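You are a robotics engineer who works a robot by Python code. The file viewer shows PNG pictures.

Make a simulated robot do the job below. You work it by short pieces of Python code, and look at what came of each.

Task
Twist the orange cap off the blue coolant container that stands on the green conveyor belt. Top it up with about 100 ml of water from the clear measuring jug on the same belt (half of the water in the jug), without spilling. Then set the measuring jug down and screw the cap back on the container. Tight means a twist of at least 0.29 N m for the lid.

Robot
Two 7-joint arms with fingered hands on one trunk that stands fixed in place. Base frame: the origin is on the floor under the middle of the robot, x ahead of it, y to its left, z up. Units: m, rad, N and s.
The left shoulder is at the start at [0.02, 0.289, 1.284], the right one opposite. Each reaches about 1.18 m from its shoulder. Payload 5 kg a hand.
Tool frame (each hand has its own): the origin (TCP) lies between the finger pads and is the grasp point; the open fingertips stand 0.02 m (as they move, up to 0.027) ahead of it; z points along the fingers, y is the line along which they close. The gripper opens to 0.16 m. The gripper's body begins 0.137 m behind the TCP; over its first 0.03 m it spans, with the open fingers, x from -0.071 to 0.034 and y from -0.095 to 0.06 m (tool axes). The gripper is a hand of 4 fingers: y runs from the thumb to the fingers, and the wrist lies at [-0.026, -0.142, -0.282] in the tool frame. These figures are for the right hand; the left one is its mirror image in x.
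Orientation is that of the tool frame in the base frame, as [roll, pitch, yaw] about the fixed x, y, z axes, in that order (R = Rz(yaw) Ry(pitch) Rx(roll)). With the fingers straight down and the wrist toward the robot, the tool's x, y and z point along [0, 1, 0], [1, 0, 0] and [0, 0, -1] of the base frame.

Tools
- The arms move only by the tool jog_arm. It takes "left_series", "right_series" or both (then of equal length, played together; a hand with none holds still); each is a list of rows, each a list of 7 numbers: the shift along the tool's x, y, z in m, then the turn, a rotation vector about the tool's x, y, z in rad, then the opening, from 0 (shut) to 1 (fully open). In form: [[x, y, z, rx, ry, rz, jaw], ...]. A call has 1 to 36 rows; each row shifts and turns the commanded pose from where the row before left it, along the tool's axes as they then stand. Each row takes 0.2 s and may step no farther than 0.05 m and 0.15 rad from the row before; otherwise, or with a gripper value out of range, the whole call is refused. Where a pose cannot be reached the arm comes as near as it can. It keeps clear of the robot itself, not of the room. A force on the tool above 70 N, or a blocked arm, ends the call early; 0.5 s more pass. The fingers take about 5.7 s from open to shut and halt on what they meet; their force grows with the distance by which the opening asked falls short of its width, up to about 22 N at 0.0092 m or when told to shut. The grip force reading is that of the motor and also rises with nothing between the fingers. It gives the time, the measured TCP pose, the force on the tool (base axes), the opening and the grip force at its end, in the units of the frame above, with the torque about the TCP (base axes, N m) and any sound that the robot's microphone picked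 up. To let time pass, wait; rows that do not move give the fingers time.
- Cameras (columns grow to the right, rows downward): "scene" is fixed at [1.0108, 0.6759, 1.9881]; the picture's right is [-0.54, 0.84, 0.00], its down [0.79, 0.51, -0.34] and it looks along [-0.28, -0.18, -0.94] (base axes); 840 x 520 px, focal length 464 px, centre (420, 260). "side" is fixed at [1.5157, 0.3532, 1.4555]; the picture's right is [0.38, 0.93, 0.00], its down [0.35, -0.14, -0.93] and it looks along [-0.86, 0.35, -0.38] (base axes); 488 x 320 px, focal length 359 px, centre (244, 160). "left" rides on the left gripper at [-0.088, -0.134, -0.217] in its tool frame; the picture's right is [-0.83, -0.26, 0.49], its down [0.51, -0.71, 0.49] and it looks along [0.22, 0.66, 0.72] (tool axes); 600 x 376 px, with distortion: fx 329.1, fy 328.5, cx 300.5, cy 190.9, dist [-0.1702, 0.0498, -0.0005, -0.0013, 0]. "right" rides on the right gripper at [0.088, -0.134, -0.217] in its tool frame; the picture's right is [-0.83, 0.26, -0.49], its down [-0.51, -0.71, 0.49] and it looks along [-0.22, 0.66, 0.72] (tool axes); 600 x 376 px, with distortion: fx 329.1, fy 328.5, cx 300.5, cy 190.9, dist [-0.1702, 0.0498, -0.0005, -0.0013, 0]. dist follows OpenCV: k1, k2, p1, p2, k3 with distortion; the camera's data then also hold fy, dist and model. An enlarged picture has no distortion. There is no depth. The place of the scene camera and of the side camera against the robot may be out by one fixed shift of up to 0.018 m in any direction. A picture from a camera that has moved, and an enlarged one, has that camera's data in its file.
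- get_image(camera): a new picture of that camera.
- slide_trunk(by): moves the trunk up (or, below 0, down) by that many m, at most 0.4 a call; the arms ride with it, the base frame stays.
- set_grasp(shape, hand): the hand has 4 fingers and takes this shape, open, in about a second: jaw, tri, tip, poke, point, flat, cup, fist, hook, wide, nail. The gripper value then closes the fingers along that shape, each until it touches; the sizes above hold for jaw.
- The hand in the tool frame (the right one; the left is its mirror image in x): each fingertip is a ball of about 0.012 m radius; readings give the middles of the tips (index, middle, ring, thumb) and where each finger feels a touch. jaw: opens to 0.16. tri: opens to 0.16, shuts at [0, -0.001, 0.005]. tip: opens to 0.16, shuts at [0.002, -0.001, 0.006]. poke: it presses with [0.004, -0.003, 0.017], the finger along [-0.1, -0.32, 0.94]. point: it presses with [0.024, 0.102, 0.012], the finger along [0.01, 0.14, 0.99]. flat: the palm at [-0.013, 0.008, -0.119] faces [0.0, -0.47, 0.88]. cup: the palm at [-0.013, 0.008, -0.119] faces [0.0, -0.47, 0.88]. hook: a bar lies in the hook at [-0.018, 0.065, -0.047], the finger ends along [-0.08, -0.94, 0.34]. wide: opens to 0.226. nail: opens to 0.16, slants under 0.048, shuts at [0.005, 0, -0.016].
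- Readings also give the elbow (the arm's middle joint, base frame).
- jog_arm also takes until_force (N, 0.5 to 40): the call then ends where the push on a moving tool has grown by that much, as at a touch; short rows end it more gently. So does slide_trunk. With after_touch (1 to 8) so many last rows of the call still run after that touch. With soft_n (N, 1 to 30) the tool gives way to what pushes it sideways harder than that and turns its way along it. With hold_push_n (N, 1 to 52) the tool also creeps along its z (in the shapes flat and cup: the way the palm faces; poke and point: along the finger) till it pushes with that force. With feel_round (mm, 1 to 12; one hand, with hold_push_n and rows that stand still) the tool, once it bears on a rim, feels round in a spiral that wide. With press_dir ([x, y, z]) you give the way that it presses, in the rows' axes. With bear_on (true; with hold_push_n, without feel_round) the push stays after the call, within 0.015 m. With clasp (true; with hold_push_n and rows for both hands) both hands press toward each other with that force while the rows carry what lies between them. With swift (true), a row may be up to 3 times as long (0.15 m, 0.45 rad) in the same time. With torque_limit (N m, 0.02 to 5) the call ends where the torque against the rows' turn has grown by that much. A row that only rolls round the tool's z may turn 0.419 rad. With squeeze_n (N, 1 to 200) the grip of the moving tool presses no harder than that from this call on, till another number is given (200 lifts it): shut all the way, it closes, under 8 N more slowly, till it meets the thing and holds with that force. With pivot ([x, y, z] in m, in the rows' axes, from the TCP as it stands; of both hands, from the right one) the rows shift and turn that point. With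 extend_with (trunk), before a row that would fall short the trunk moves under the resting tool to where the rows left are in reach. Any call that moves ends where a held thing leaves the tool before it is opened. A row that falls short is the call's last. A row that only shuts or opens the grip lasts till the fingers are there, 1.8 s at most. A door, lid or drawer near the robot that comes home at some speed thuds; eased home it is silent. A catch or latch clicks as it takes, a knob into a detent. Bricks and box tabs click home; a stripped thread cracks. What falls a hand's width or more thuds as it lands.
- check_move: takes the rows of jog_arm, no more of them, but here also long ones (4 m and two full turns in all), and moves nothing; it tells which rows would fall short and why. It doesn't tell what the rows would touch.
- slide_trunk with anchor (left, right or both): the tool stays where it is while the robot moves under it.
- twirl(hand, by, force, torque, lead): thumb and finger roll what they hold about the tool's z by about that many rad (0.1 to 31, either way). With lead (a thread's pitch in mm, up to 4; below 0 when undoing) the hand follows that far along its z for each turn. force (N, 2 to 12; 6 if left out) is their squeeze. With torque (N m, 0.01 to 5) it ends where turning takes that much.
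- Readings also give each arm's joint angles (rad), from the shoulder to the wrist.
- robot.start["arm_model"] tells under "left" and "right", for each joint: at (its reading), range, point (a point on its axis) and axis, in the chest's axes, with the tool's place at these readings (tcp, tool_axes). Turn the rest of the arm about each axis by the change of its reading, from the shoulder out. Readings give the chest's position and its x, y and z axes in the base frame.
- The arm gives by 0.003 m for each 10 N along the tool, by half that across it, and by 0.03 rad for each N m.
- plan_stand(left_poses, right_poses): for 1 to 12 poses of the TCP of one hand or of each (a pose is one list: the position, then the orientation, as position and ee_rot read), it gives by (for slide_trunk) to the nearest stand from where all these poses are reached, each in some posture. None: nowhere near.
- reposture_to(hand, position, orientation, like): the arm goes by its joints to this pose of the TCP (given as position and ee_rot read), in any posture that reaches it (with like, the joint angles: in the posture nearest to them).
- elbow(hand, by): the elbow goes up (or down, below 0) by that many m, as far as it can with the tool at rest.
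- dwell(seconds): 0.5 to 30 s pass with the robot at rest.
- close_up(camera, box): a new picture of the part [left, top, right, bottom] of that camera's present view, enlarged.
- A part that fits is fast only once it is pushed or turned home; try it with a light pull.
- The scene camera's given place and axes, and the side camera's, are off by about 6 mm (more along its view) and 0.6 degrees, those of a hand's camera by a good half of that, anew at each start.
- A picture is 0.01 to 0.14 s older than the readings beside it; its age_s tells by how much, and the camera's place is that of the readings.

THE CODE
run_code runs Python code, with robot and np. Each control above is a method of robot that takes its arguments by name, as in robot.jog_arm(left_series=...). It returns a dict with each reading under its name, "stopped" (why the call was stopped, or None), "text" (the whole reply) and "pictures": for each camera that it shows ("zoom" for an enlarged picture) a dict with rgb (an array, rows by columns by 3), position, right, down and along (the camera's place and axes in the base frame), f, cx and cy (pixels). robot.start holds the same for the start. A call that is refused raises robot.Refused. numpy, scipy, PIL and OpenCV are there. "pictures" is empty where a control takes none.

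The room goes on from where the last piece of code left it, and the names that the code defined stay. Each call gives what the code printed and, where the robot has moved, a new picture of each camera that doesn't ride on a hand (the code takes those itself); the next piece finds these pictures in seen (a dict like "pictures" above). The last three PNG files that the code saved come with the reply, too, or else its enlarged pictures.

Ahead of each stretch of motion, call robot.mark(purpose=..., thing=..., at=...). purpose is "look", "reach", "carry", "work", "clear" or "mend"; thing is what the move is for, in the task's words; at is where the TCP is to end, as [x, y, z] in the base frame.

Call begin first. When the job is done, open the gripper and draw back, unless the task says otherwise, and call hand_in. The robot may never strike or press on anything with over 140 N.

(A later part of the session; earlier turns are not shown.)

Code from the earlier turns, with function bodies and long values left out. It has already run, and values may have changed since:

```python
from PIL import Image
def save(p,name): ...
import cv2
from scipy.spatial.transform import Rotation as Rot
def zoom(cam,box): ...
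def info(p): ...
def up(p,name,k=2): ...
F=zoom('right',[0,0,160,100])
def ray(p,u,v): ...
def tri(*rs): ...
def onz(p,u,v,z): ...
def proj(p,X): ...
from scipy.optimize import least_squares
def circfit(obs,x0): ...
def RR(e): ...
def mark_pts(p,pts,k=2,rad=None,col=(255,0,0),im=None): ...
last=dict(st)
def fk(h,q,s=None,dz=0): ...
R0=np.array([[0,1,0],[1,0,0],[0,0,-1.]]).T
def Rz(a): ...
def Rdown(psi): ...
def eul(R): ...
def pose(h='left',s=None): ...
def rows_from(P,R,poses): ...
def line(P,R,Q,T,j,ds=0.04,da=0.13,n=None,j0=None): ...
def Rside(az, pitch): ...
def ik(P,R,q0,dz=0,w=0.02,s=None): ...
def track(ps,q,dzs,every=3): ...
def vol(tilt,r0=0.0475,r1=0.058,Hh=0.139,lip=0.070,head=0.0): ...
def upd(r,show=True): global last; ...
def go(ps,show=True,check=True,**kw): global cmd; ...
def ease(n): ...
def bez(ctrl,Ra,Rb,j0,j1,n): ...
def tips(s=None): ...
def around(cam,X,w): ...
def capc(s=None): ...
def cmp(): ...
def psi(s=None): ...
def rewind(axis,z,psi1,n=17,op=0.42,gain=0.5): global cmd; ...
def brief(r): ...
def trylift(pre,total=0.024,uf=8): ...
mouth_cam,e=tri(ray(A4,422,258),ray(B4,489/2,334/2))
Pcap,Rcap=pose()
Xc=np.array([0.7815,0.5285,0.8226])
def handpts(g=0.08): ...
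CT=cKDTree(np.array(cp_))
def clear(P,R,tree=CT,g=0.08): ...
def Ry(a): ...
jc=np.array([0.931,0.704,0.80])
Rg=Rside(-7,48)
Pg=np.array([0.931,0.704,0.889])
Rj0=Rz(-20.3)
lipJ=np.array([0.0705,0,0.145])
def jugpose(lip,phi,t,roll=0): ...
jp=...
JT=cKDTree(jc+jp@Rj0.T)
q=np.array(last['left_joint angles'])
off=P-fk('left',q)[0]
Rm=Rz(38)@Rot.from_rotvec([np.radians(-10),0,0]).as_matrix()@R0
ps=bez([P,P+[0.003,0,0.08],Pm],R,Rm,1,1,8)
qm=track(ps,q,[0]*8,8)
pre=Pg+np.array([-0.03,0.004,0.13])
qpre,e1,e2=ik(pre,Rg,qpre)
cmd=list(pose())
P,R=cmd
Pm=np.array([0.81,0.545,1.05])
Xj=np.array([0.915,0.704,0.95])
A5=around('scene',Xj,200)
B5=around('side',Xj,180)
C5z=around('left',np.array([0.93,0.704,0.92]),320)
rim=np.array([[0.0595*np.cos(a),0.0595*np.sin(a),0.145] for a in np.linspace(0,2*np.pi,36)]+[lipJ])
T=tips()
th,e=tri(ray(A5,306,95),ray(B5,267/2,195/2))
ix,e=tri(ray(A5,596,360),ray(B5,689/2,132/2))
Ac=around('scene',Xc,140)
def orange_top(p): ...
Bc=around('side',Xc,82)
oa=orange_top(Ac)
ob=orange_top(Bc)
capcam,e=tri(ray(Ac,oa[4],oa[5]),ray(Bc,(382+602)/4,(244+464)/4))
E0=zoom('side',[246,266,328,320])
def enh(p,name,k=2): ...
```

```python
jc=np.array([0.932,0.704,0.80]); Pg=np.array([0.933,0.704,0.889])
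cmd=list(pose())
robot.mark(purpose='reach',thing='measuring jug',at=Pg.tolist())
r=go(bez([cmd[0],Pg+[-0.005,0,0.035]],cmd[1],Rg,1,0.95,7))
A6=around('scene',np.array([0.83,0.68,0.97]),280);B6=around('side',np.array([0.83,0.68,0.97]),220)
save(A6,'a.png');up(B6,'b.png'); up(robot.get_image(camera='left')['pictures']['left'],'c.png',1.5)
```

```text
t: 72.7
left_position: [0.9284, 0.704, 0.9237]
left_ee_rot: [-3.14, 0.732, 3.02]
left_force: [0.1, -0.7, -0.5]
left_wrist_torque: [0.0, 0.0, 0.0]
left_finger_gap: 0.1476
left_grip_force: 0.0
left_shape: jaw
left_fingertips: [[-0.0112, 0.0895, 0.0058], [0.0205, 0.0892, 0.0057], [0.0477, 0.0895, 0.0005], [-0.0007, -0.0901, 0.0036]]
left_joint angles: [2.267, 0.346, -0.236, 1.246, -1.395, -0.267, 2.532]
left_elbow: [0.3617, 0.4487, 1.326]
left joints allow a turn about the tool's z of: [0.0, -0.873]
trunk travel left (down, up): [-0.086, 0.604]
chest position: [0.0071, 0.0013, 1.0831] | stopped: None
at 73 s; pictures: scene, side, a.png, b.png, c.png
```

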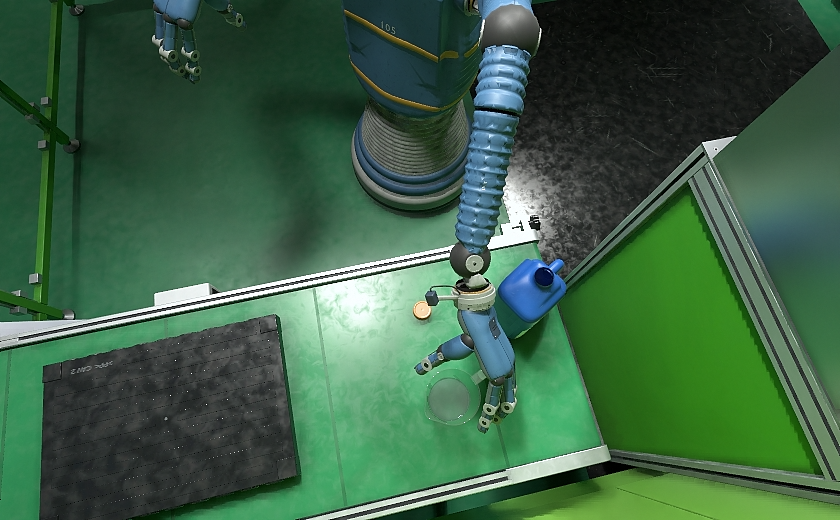

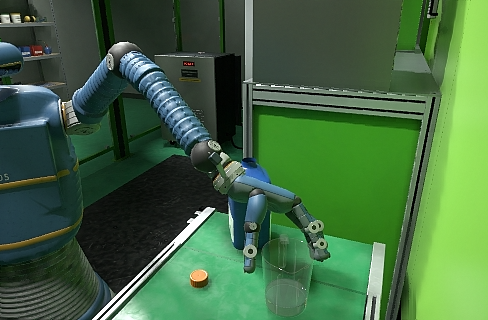

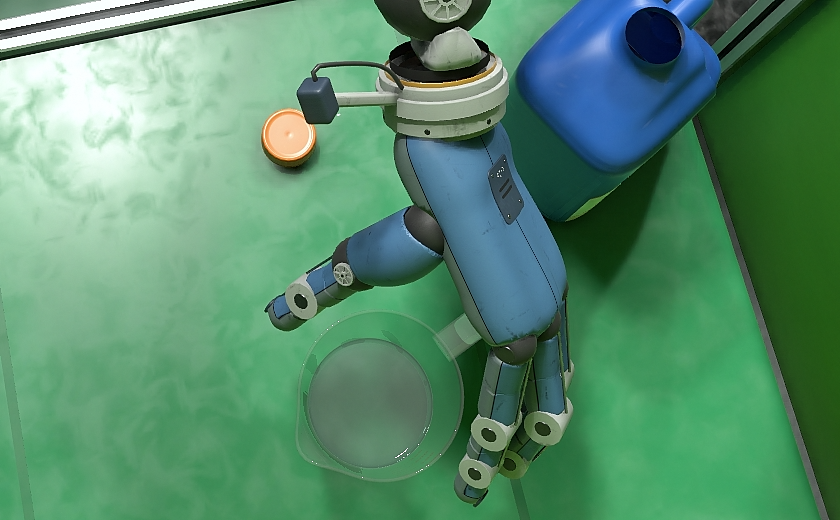

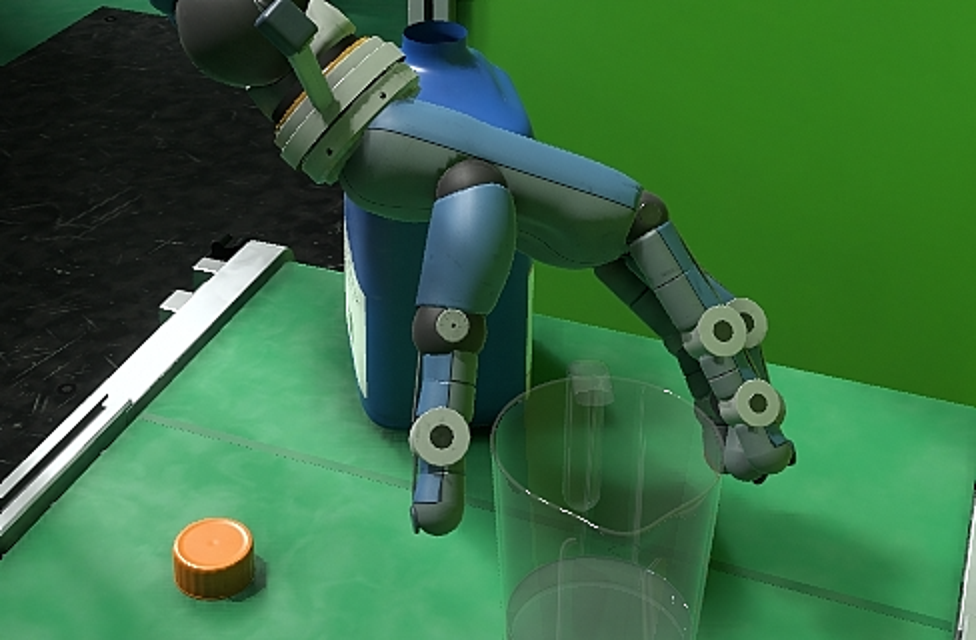

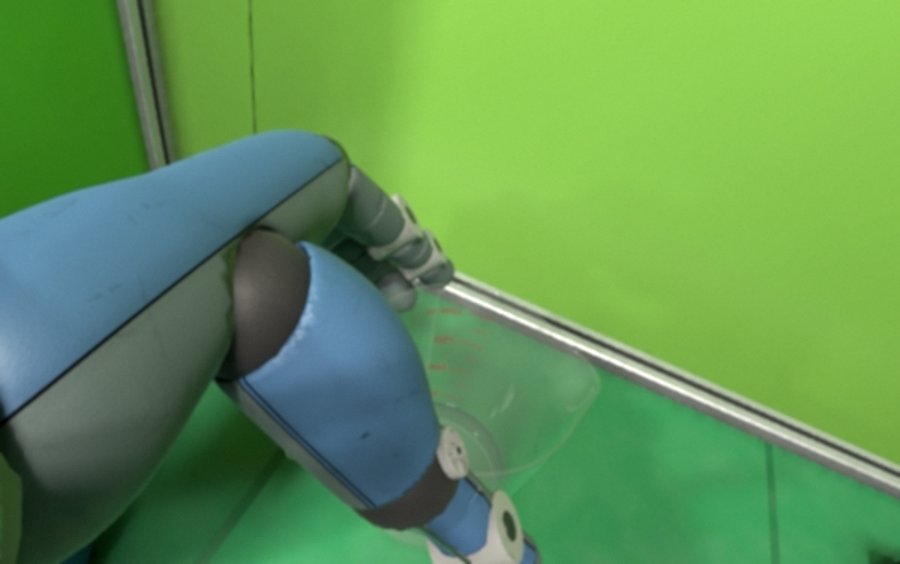

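```python
Pg=np.array([0.934,0.704,0.883])
r=go(line(cmd[0],cmd[1],Pg,Rg,0.8,n=5,j0=0.95),until_force=3.5,show=False); brief(r)
if r['stopped'] is None:
    go([(Pg,Rg,0)]*5)
Xj=np.array([0.915,0.704,0.91])
A7=around('scene',Xj,160);B7=around('side',Xj,170);C7=around('left',np.array([0.95,0.69,0.92]),320)
save(A7,'a.png');up(B7,'b.png');Image.fromarray(mark_pts(C7,jc+rim@Rj0.T,1.5)).save('c.png')
```

```text
{'t': 74.9, 'left_position': [0.9324, 0.704, 0.8826], 'left_ee_rot': [-3.136, 0.732, 3.022], 'left_force': [-0.3, 0.3, 0.7], 'left_mean force': None, 'left_wrist_torque': [0.02, -0.01, -0.03], 'left_finger_gap': 0.1284, 'left_grip_force': 0.0, 'left_touch': None, 'stopped': None} []
t: 77.0
left_position: [0.9321, 0.704, 0.8826]
left_ee_rot: [-3.141, 0.732, 3.021]
left_force: [-0.4, -1.3, -0.1]
left_mean force: [-0.41, -0.1, 0.21]
left_wrist_torque: [0.03, 0.0, 0.05]
left_finger_gap: 0.1032
left_grip_force: 22.2
left_shape: jaw
left_fingertips: [[-0.0108, 0.0631, 0.0056], [0.0192, 0.0642, 0.006], [0.0479, 0.0587, 0.0001], [-0.0003, -0.0647, 0.0053]]
left_touch: [[-0.0111, 0.0541, 0.0048], [0.017, 0.0545, 0.0091], -, [-0.001, -0.0558, 0.0049]]
left_joint angles: [2.187, 0.309, -0.281, 1.227, -1.473, -0.215, 2.69]
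left_elbow: [0.3843, 0.4354, 1.3006]
left joints allow a turn about the tool's z of: [0.0, -0.873]
trunk travel left (down, up): [-0.086, 0.604]
chest position: [0.0071, 0.0012, 1.0831] | stopped: None
at 77 s; pictures: scene, side, a.png, b.png, c.png
```

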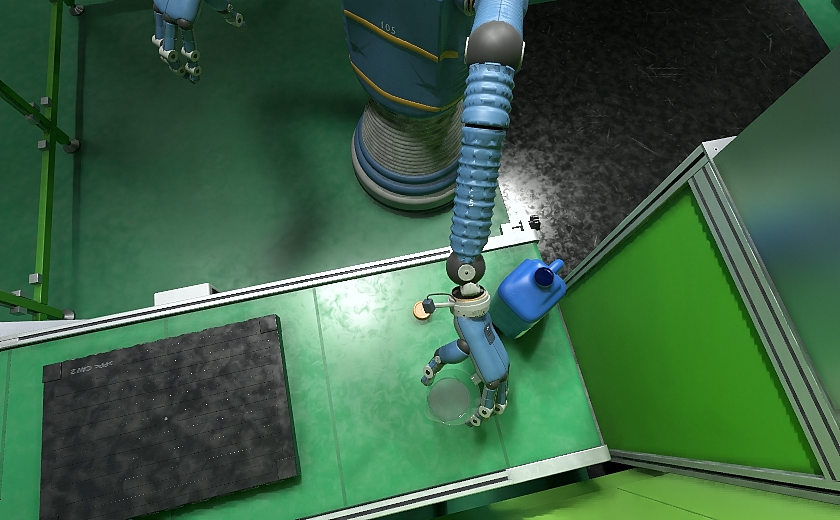

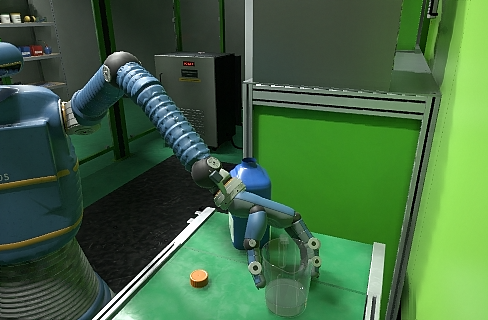

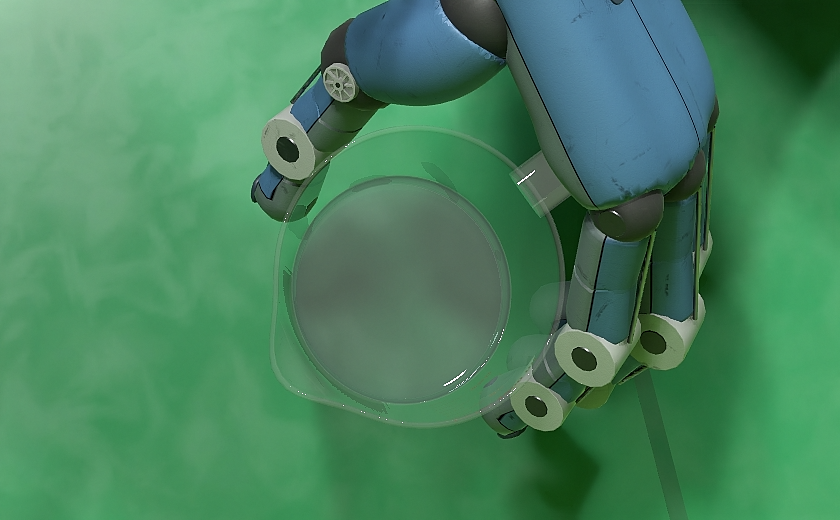

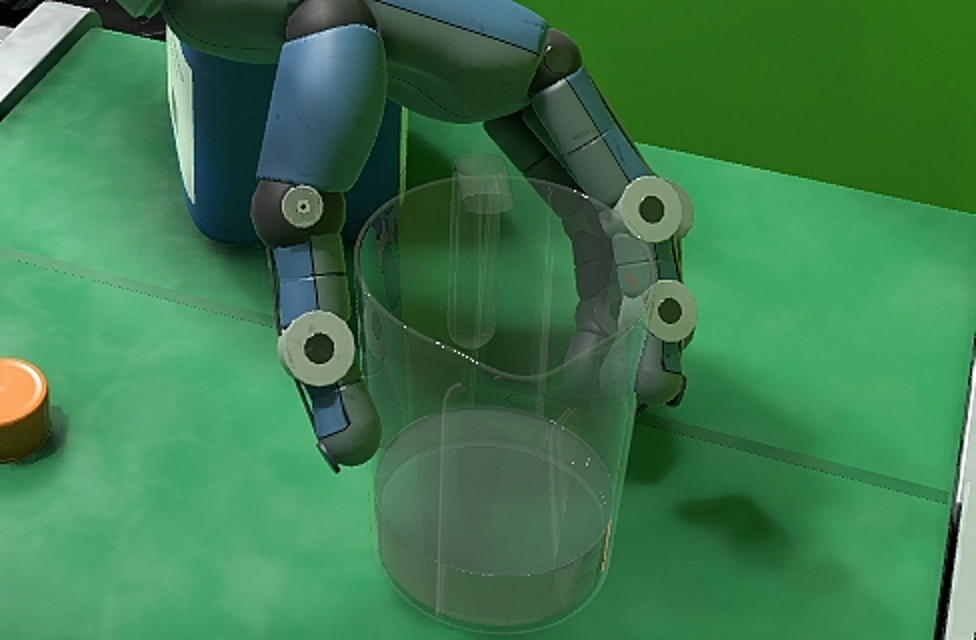

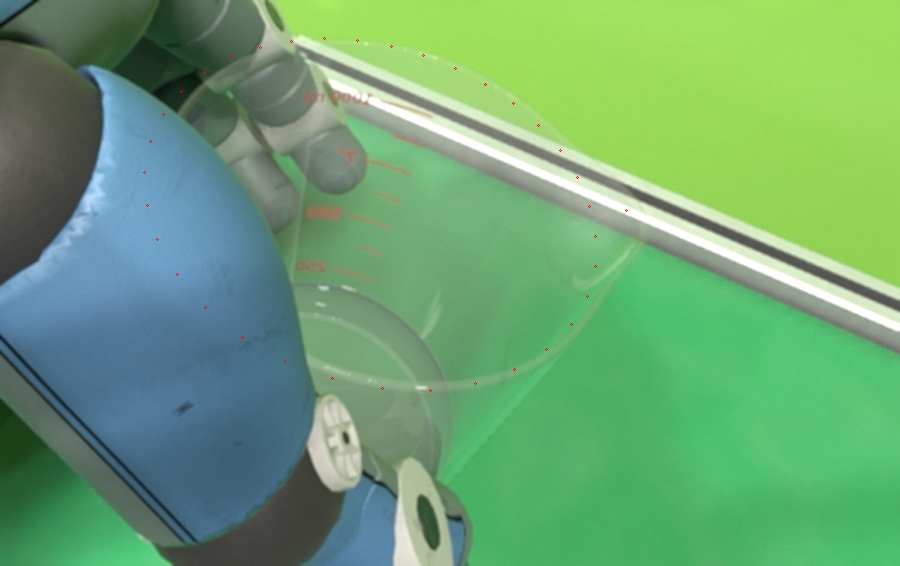

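```python
CAMOFF=np.array([0.009,0,0])
print('spout now',tri(ray(A7,284,386),ray(B7,525/2,378/2)))
rimA=[(420,126),(345,143),(298,190),(276,245),(480,143),(553,222),(564,275),(550,340),(500,403),(425,428)]
rimB=[(u/2,v/2) for u,v in [(355,260),(380,208),(440,180),(510,176),(580,193),(638,238),(366,292),(408,330)]]
print('rim',circfit([(A7,rimA),(B7,rimB)],[.92,.70,.94,.06]))
Pg_m,Rg_m=pose()
boxH=[250,110,500,267]
H0=zoom('left',[230,130,470,300])
robot.mark(purpose='carry',thing='measuring jug',at=[0.932,0.704,1.10])
r=go(bez([cmd[0],cmd[0]+[0,0,0.025]],Rg,Rg,0,0,4),show=False); brief(r)
H1=zoom('left',[230,130,470,300])
def gray(p): 
    im=np.asarray(p['rgb']).astype(float); return im
enh({'rgb':np.vstack([H0['rgb'],H1['rgb']])},'c.png',1.3)
if r['stopped'] is None and r['left_finger_gap']>0.1:
    upd(robot.slide_trunk(by=0.2))
H2=zoom('left',[230,130,470,300])
Image.fromarray(np.vstack([H0['rgb'],H2['rgb']])).resize((840,1056)).save('c.png')
```

```text
spout now (array([0.9887, 0.6789, 0.9464]), [0.0015, 0.0015])
rim (array([0.9228, 0.7033, 0.9467, 0.0594]), np.float64(0.0010430581569226896))
{'t': 78.3, 'left_position': [0.9341, 0.7044, 0.9073], 'left_ee_rot': [-3.141, 0.732, 3.02], 'left_force': [-0.1, -0.1, -3.1], 'left_mean force': None, 'left_wrist_torque': [0.0, -0.01, -0.01], 'left_finger_gap': 0.1032, 'left_grip_force': 22.0, 'left_touch': [[-0.0099, 0.054, 0.0058], [0.0167, 0.055, 0.0079], None, [-0.0016, -0.0532, 0.0048]], 'stopped': None} []
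t: 81.4
left_position: [0.9334, 0.706, 1.1061]
left_ee_rot: [-3.141, 0.732, 3.02]
left_force: [-0.4, -0.2, -3.1]
left_wrist_torque: [0.0, 0.02, -0.01]
left_finger_gap: 0.1032
left_grip_force: 21.9
left_shape: jaw
left_fingertips: [[-0.0096, 0.0637, 0.0061], [0.0192, 0.0643, 0.0053], [0.0479, 0.0587, 0.0001], [-0.0003, -0.0647, 0.0053]]
left_touch: [[-0.0099, 0.0545, 0.0053], [0.0166, 0.0549, 0.0078], -, [-0.0016, -0.0546, 0.0045]]
left_joint angles: [2.234, 0.339, -0.241, 1.23, -1.417, -0.255, 2.574]
left_elbow: [0.3689, 0.4466, 1.5147]
trunk travel left (down, up): [-0.286, 0.404]
chest position: [0.0109, 0.0013, 1.2838] | stopped: None
at 81 s; pictures: scene, side, c.png
```

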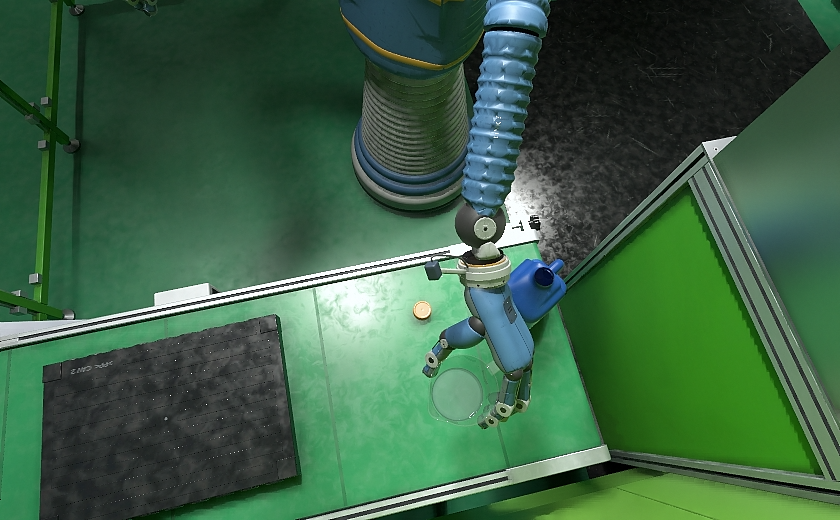

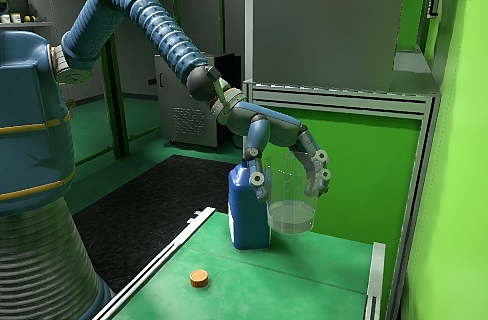

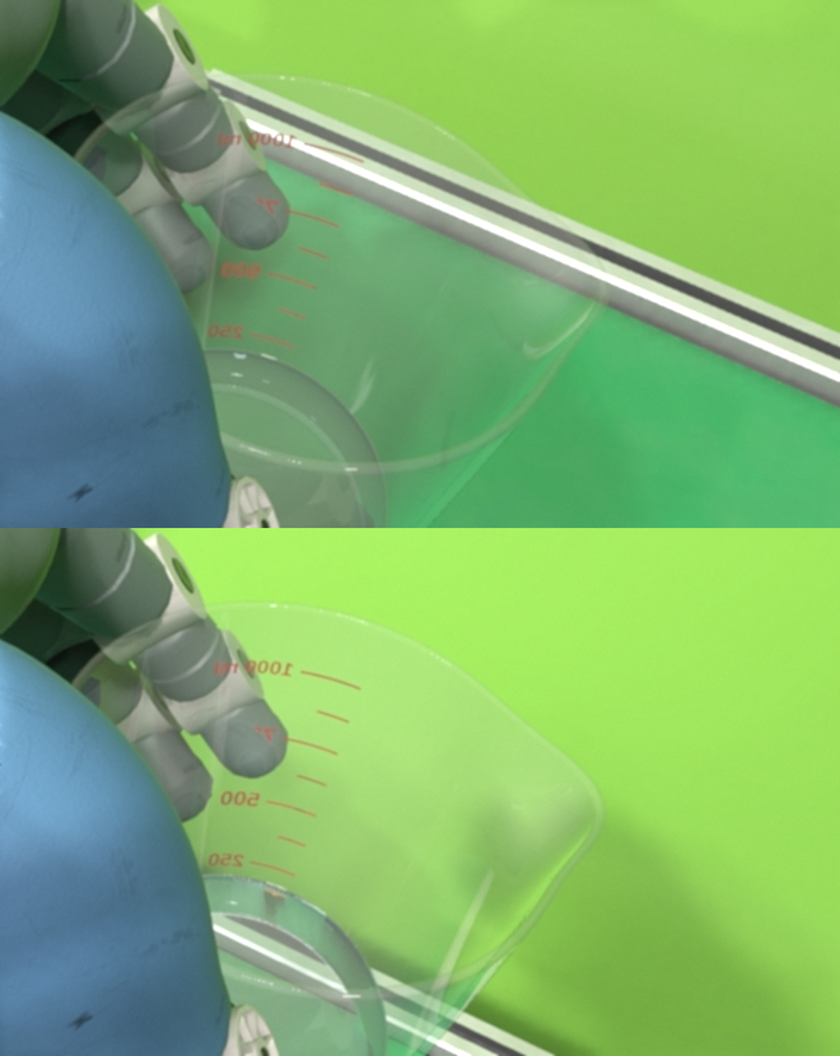

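```python
Pup,Rup=pose()
B8=zoom('side',[255,185,337,239]); B9=zoom('side',[225,145,370,240]); A8=around('scene',Pup+[0,0,0.02],140)
up(B8,'a.png'); up(B9,'b.png'); save(A8,'c.png')
```

```text
at 81 s; pictures: a.png, b.png, c.png
```

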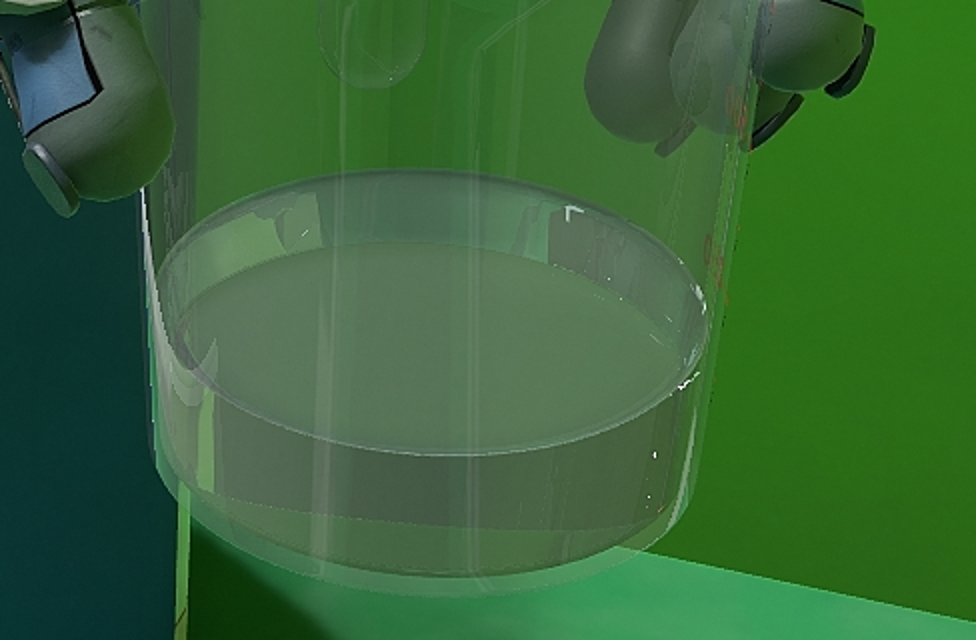

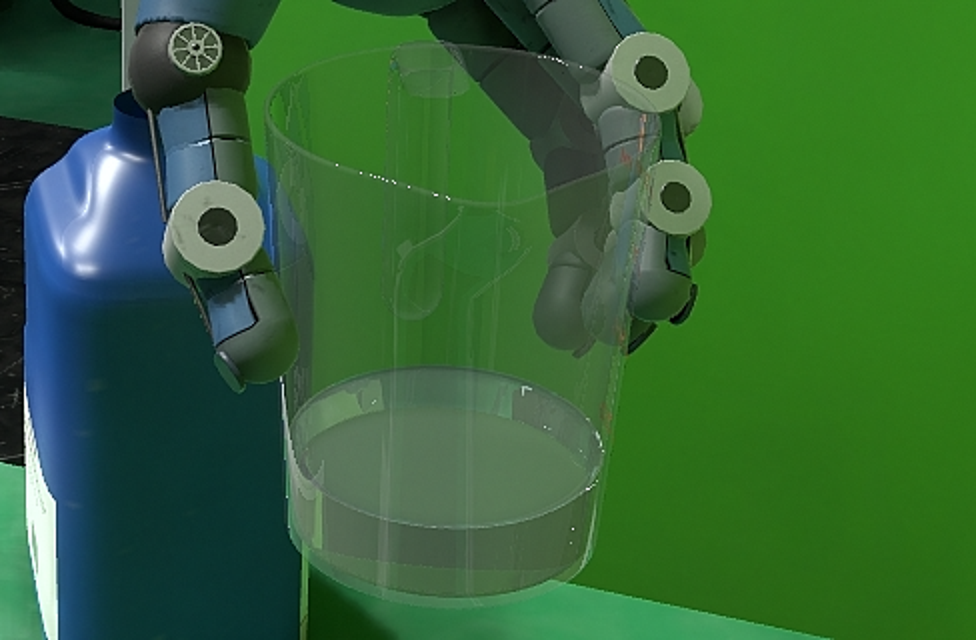

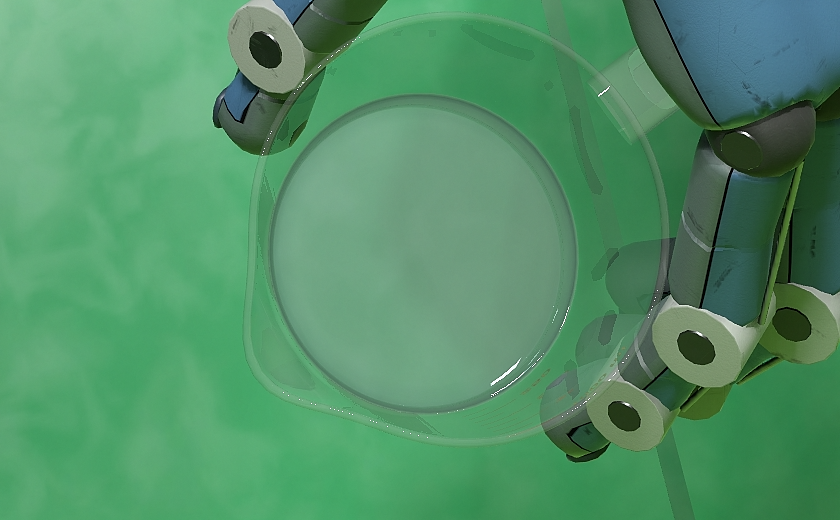

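```python
h=lambda L:[(u/2,v/2) for u,v in L]
rimf,e=circfit([(A8,[(455,12),(345,46),(283,108),(560,44),(640,130),(669,235),(655,305),(585,402),(470,444)]),(B9,h([(265,105),(300,66),(370,46),(440,42),(545,56),(600,75),(283,135),(335,164)]))],[.92,.70,1.17,.06]); print('rim',rimf,e)
wat,e=circfit([(A8,[(270,255),(420,94),(578,250),(425,413),(312,140),(530,138),(535,365),(313,367)]),(B8,h([(156,295),(240,198),(420,170),(600,200),(710,325),(650,408),(460,456),(280,426),(190,365)]))],[.92,.70,1.05,.05]); print('water',wat,e)
sp,e=tri(ray(A8,261,381),ray(B9,503/2,205/2)); print('spout',sp,e,np.hypot(*(sp-rimf[:3])[:2]),np.degrees(np.arctan2(*(sp-rimf[:3])[1::-1])))
def zr_fit(p,pts,cxy,z0):
    so=least_squares(lambda x:[np.hypot(*(onz(p,u,v,x[0])[:2]-cxy))-x[1] for u,v in pts],[z0,.048]); return so.x,np.abs(so.fun).max()
print('water floor',zr_fit(B8,h([(165,455),(215,518),(330,564),(440,576),(560,562),(660,510),(686,470)]),wat[:2],1.03))
print('outer floor',zr_fit(B8,h([(158,472),(205,528),(320,584),(440,597),(560,582),(650,545),(690,498)]),wat[:2],1.03))
print('lift',Pup-Pg_m)
```

```text
rim [0.9216 0.7064 1.1721 0.0588] 0.0021536740192877324
water [0.9237 0.7062 1.0573 0.0506] 0.003094361775493923
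spout [0.9887 0.6822 1.1733] [0.0003, 0.0003] 0.07134318758135923 -19.855141357842324
water floor (array([1.0303, 0.0489]), np.float64(0.001739863156233569))
outer floor (array([1.0271, 0.0504]), np.float64(0.0012221585620032852))
lift [0.0013 0.002  0.2235]
at 81 s; pictures: none, as the robot has not moved
```

```python
lipW=sp+CAMOFF+np.array([-0.001,0,-0.001]); lipT=Rup.T@(lipW-Pup); RjT=Rup.T@Rz(-20); print(lipT)
lipJ=np.array([0.070,0,0.145])
jpT=(jp-lipJ)@RjT.T+lipT
def jclear(P,R): return CT.query(P+jpT@R.T)[0].min()
mouth=mouth_cam+np.array([0.0105,0,0.0005]); print(mouth)
PHI=-22; fw=Rz(PHI)@[1,0,0]
Pa,Ra=jugpose(mouth-0.006*fw+[0,0,0.04],PHI,52)
cmd=list(pose())
ps=bez([cmd[0],cmd[0]+[-0.06,0.005,0.11],[0.68,0.745,1.26],Pa+[-0.01,0,0.09],Pa],cmd[1],Ra,0,0,30)
print([(float(round(clear(a,b,g=.052),3)),float(round(jclear(a,b),3))) for a,b,_ in ps])
pour=[(*jugpose(mouth-0.006*fw+[0,0,hh],PHI,t),0) for t,hh in ((55,.028),(58,.02),(60,.016),(62,.014),(66,.014),(70,.014),(76,.014))]
print([(float(round(clear(a,b,g=.052),3)),float(round(jclear(a,b),3))) for a,b,_ in pour])
print(robot.check_move(left_series=rows_from(*cmd,ps[1::2]+pour))['text'])
track(ps,np.array(last['left_joint angles']),[0]*30,6)
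def mach(P,R):
    hh,r=handpts(.052); W=P+hh@R.T; return (((W[:,:2]-[0.293,0.855])@[0.718,-0.696])-r).min()
print('machine',min(mach(a,b) for a,b,_ in ps+pour))
for t in range(58,78,1): print(t,round(vol(t,.0483,.0577,.142,.0695)),round(vol(t,.0483,.0577,.142,.0577)),end=' | ')
```

```text
[-0.0931 -0.016  -0.0053]
[0.631  0.7361 1.0564]
[(0.163, 0.128), (0.165, 0.128), (0.169, 0.127), (0.175, 0.128), (0.176, 0.128), (0.174, 0.131), (0.172, 0.135), (0.17, 0.131), (0.169, 0.128), (0.168, 0.126), (0.164, 0.116), (0.156, 0.105), (0.149, 0.099), (0.146, 0.093), (0.144, 0.08), (0.138, 0.067), (0.131, 0.06), (0.124, 0.054), (0.118, 0.053), (0.113, 0.059), (0.108, 0.051), (0.105, 0.045), (0.101, 0.043), (0.092, 0.041), (0.083, 0.037), (0.076, 0.032), (0.07, 0.027), (0.065, 0.024), (0.062, 0.021), (0.061, 0.02)]
[(0.056, 0.015), (0.053, 0.012), (0.052, 0.012), (0.053, 0.013), (0.057, 0.013), (0.061, 0.013), (0.068, 0.013)]
every row is in reach
left fingertips at the last pose, as now bent (base frame): [[0.576, 0.827, 1.125], [0.551, 0.832, 1.141], [0.529, 0.829, 1.16], [0.528, 0.709, 1.103]]
0 [0.933 0.706 1.108] [ 2.21  0.36 -0.21  1.19 -1.39 -0.27  2.52] 0.0 0.0 elb [0.38 0.45 1.51] wr [0.71 0.59 1.3 ]
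6 [0.887 0.712 1.159] [ 2.37  0.42 -0.15  1.27 -1.29 -0.44  2.21] 0.0 0.0 elb [0.33 0.47 1.55] wr [0.69 0.59 1.37]
12 [0.753 0.733 1.212] [ 2.65  0.43 -0.23  1.51 -1.25 -0.63  1.95] 0.0 0.0 elb [0.24 0.48 1.63] wr [0.6  0.59 1.45]
18 [0.602 0.761 1.195] [ 2.78  0.3  -0.46  1.76 -1.2  -0.6   1.78] 0.0 0.0 elb [0.2  0.43 1.67] wr [0.51 0.6  1.45]
24 [0.541 0.773 1.135] [ 2.64  0.17 -0.59  1.85 -1.17 -0.51  1.74] 0.0 0.0 elb [0.26 0.38 1.65] wr [0.5  0.59 1.39]
29 [0.539 0.774 1.109] [ 2.56  0.14 -0.6   1.84 -1.15 -0.5   1.74] 0.0 0.0 elb [0.29 0.37 1.64] wr [0.51 0.58 1.36]
machine 0.1431216978658718
58 302 435 | 59 280 413 | 60 259 390 | 61 238 368 | 62 218 347 | 63 199 325 | 64 181 305 | 65 163 284 | 66 146 264 | 67 130 245 | 68 114 226 | 69 100 208 | 70 86 190 | 71 73 173 | 72 61 156 | 73 49 140 | 74 39 125 | 75 30 110 | 76 21 96 | 77 14 82 |
at 81 s; pictures: scene, side
```

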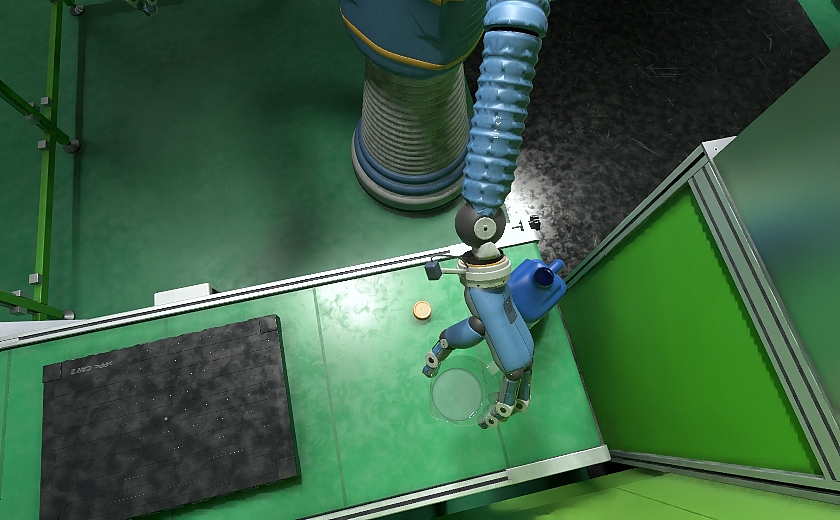

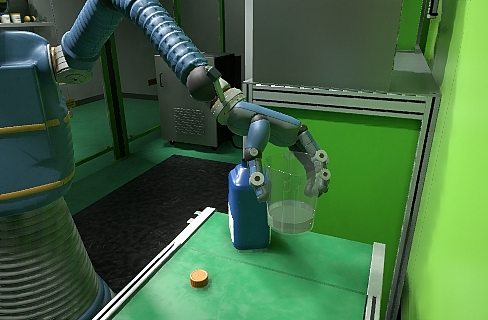

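```python
Pa,Ra=jugpose(mouth-0.006*fw+[0,0,0.052],PHI,48)
ps=bez([cmd[0],cmd[0]+[-0.06,0.005,0.11],[0.68,0.745,1.26],Pa+[-0.01,0,0.09],Pa],cmd[1],Ra,0,0,30)
print(min(jclear(a,b) for a,b,_ in ps))
robot.mark(purpose='carry',thing='measuring jug',at=Pa.tolist())
go(ps)
def lipnow():
    P,R=pose(); Rj=R@RjT; return P+R@lipT,np.degrees(np.arccos(Rj[2,2]))
print(lipnow())
def look3(w=1):
    global A10,B10,C10
    A10=around('scene',mouth_cam+[-0.005,0,0.025],140);B10=around('side',mouth_cam+[0,0,0.03],82*w);C10=zoom('left',[230,130,470,300])
    save(A10,'a.png');up(B10,'b.png');up(C10,'c.png',1.4)
look3()
```

```text
0.022530714354776674
t: 87.7
left_position: [0.5374, 0.7712, 1.1153]
left_ee_rot: [2.976, -0.089, 2.93]
left_force: [-0.2, 0.5, -3.2]
left_wrist_torque: [-0.03, -0.09, 0.04]
left_finger_gap: 0.1031
left_grip_force: 22.3
left_shape: jaw
left_fingertips: [[-0.0096, 0.0637, 0.0061], [0.0192, 0.0643, 0.0053], [0.0479, 0.0587, 0.0001], [-0.0003, -0.0647, 0.0053]]
left_touch: [[-0.0104, 0.0552, 0.0055], [0.0166, 0.0552, 0.008], -, [-0.0008, -0.0542, 0.0051]]
left_joint angles: [2.726, 0.316, -0.475, 1.888, -1.421, -0.66, 1.906]
left_elbow: [0.2174, 0.4418, 1.6595]
left joints allow a turn about the tool's z of: [0.698, -2.269]
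trunk travel left (down, up): [-0.286, 0.404]
chest position: [0.0068, 0.002, 1.2828] | stopped: None
(array([0.6248, 0.7354, 1.1096]), np.float64(47.83388255687533))
at 88 s; pictures: scene, side, a.png, b.png, c.png
```

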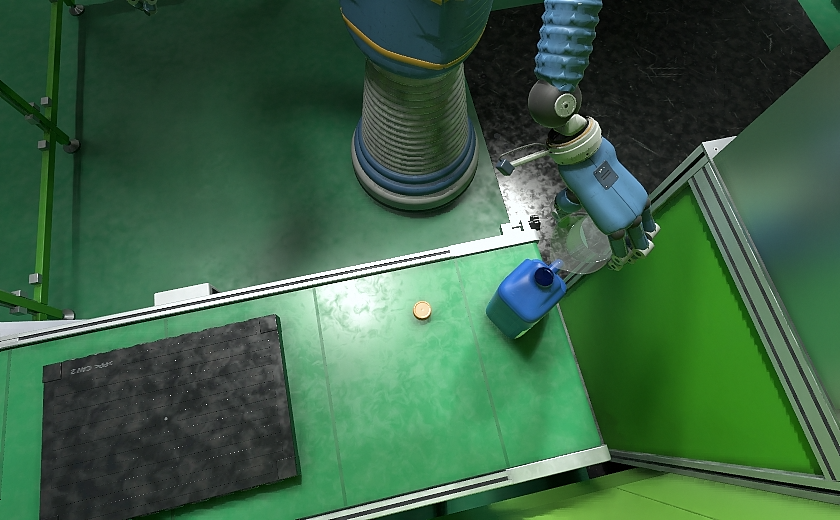

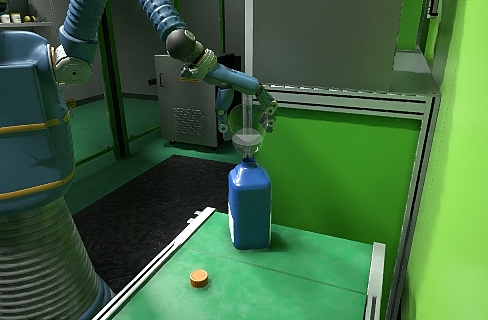

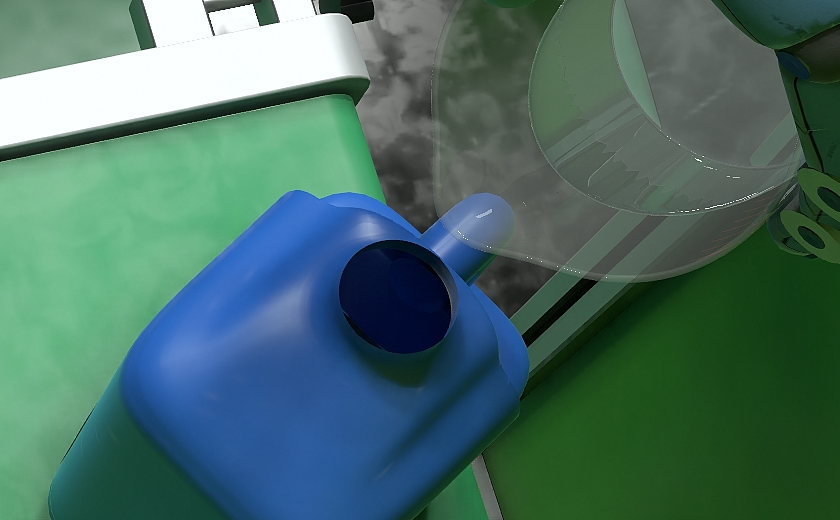

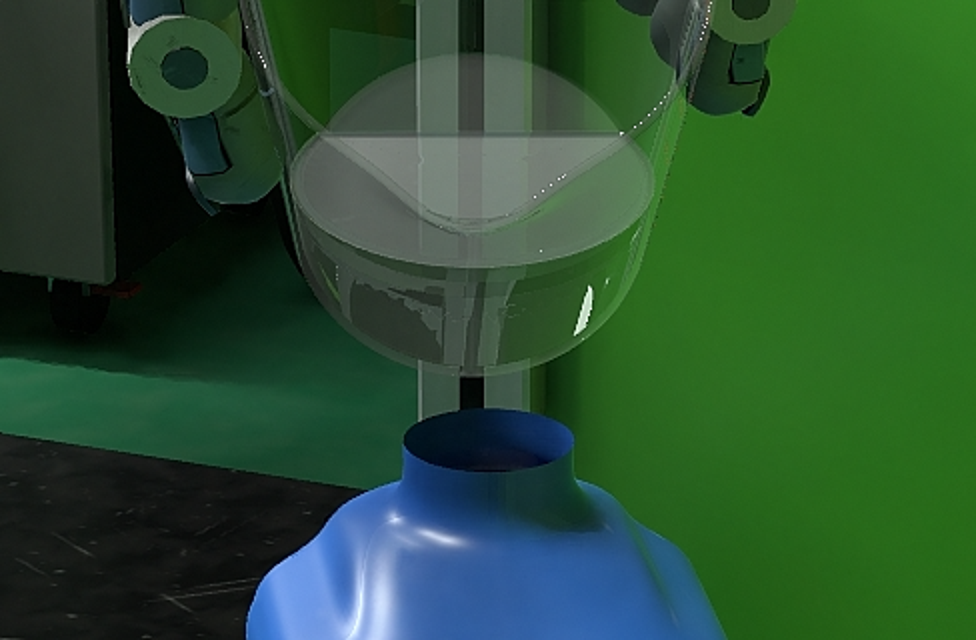

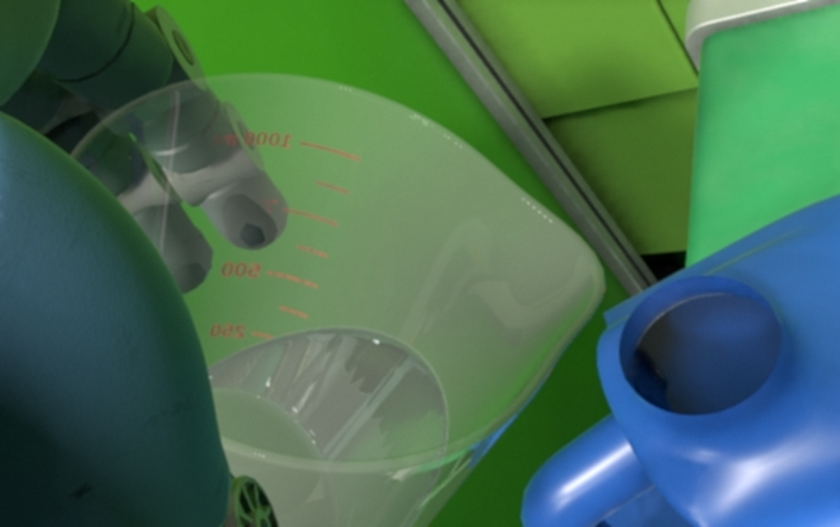

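```python
lA,lB,lC=ray(A10,449,227),ray(B10,472/2,233/2),ray(C10,604/1.4,283/1.4)
mA,mB,mC=ray(A10,398,297),ray(B10,489/2,440/2),ray(C10,701/1.4,346/1.4)
for nm,l,m in (('AB',(lA,lB),(mA,mB)),('BC',(lB,lC),(mB,mC)),('AC',(lA,lC),(mA,mC))):
    a,ea=tri(*l);b,eb=tri(*m); print(nm,a,b,'rel',Rz(PHI).T@(a-b),ea,eb)
print('model rel',Rz(PHI).T@(lipnow()[0]-mouth))
def vol_chord(xc,tilt,r0=.0483,r1=.0577,Hh=.142):
    t=np.radians(tilt); zs=np.linspace(0,Hh,1500); r=r0+(r1-r0)*zs/Hh
    x0=np.clip((xc+zs/np.tan(t))/r,-1,1); return np.trapezoid(r*r*(np.arccos(x0)-x0*np.sqrt(1-x0*x0)),zs)*1e6
print('vol',vol_chord(((133-53)/(368-53)*2-1)*.0483,47.8))
w0=upd(robot.dwell(seconds=8),False); brief(w0)
```

```text
AB [0.6107 0.7356 1.1072] [0.6207 0.7361 1.0561] rel [-0.009  -0.0042  0.0511] [0.0007, 0.0007] [0.0005, 0.0005]
BC [0.624  0.7275 1.1113] [0.6339 0.7287 1.0616] rel [-0.0087 -0.0048  0.0496] [0.0021, 0.0021] [0.0012, 0.0012]
AC [0.6189 0.7315 1.1106] [0.6293 0.7316 1.0639] rel [-0.0097 -0.0039  0.0467] [0.0071, 0.0071] [0.0065, 0.0065]
model rel [-0.0055 -0.003   0.0532]
vol 230.1025322963234
{'t': 95.7, 'left_position': [0.5374, 0.7713, 1.1148], 'left_ee_rot': [2.976, -0.089, 2.93], 'left_force': [-0.2, 0.3, -3.3], 'left_mean force': [-0.04, 0.05, -3.57], 'left_wrist_torque': [-0.06, -0.08, 0.01], 'left_finger_gap': 0.1031, 'left_grip_force': 21.5, 'left_touch': [[-0.0098, 0.0547, 0.0061], [0.016, 0.0553, 0.0078], None, [-0.0018, -0.0551, 0.0057]], 'stopped': None} []
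at 96 s; pictures: scene, side
```

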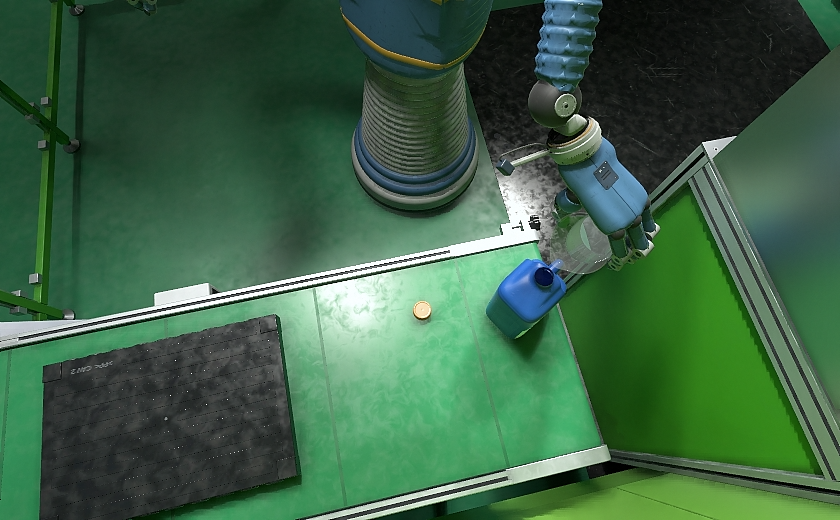

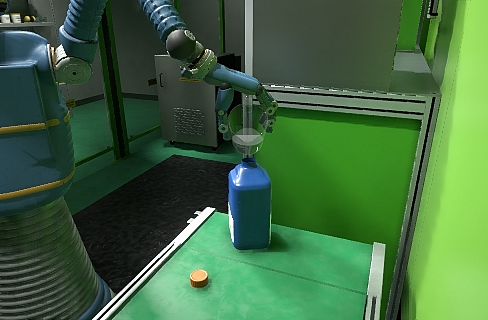

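```python
lipcam,_=tri(lA,lB); JOFF=lipcam-np.array([0.6248,0.7354,1.1096])
mouthE=mouth+Rz(PHI)@[0.0035,0.0012,0.002]
def waterfit(obs,r0=.0485,r1=.0577,Hh=.142):
    # obs: pixels on the water's edge along the jug wall; returns the volume
    P,R=pose(); Rj=R@RjT; lip=P+R@lipT+JOFF; O=lip-Rj@[0.0705,0,Hh]
    def res(z):
        o=[]
        for p,pts in obs:
            for u,v in pts:
                x=Rj.T@(onz(p,u,v,z[0])-O); o.append(np.hypot(x[0],x[1])-(r0+(r1-r0)*x[2]/Hh))
        return o
    so=least_squares(res,[lip[2]-0.02]); t=np.degrees(np.arccos(Rj[2,2]))
    return round(vol(t,r0,r1,Hh,0.0705,head=so.x[0]-lip[2]),1),round(so.x[0]-lip[2],4),np.round(so.fun,4)
print(waterfit([(B10,h([(292,183),(330,232),(400,259),(472,267),(550,258),(620,228),(655,187)]))]))
print(waterfit([(A10,[(530,95),(543,150),(580,192),(640,213),(720,209),(550,28)])]))
cmd=list(pose())
def pourpath(t0,t1,l0,l1,n,smooth=True):
    ss=ease(n) if smooth else np.arange(1,n+1)/n
    return [(*jugpose(l0+(l1-l0)*s,PHI,t0+(t1-t0)*s),0) for s in ss]
l0,t0=lipnow(); LIP=mouthE-0.003*fw+[0,0,0.017]
ps=pourpath(t0,59,l0,LIP,14); print(min(jclear(a,b) for a,b,_ in ps))
robot.mark(purpose='work',thing='measuring jug',at=ps[-1][0].tolist())
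brief(go(ps,show=False)); print(lipnow(),LIP)
look3()
```

```text
(np.float64(203.2), np.float64(-0.0285), array([-0.0019, -0.0011, -0.0002,  0.0004,  0.0004,  0.0004,  0.002 ]))
(np.float64(192.2), np.float64(-0.0297), array([-0.0014, -0.0005,  0.0011,  0.0021,  0.0034, -0.0026]))
0.01039698249498282
{'t': 98.7, 'left_position': [0.5457, 0.7731, 1.1008], 'left_ee_rot': [2.94, -0.278, 2.928], 'left_force': [-1.4, 0.2, -1.2], 'left_mean force': None, 'left_wrist_torque': [-0.07, -0.15, 0.04], 'left_finger_gap': 0.103, 'left_grip_force': 22.0, 'left_touch': [[-0.0096, 0.0554, 0.0064], [0.0159, 0.055, 0.0079], None, [-0.0009, -0.0543, 0.0046]], 'stopped': None} []
(array([0.6302, 0.7377, 1.0771]), np.float64(58.84932017676669)) [0.6319 0.737  1.0754]
at 99 s; pictures: scene, side, a.png, b.png, c.png
```

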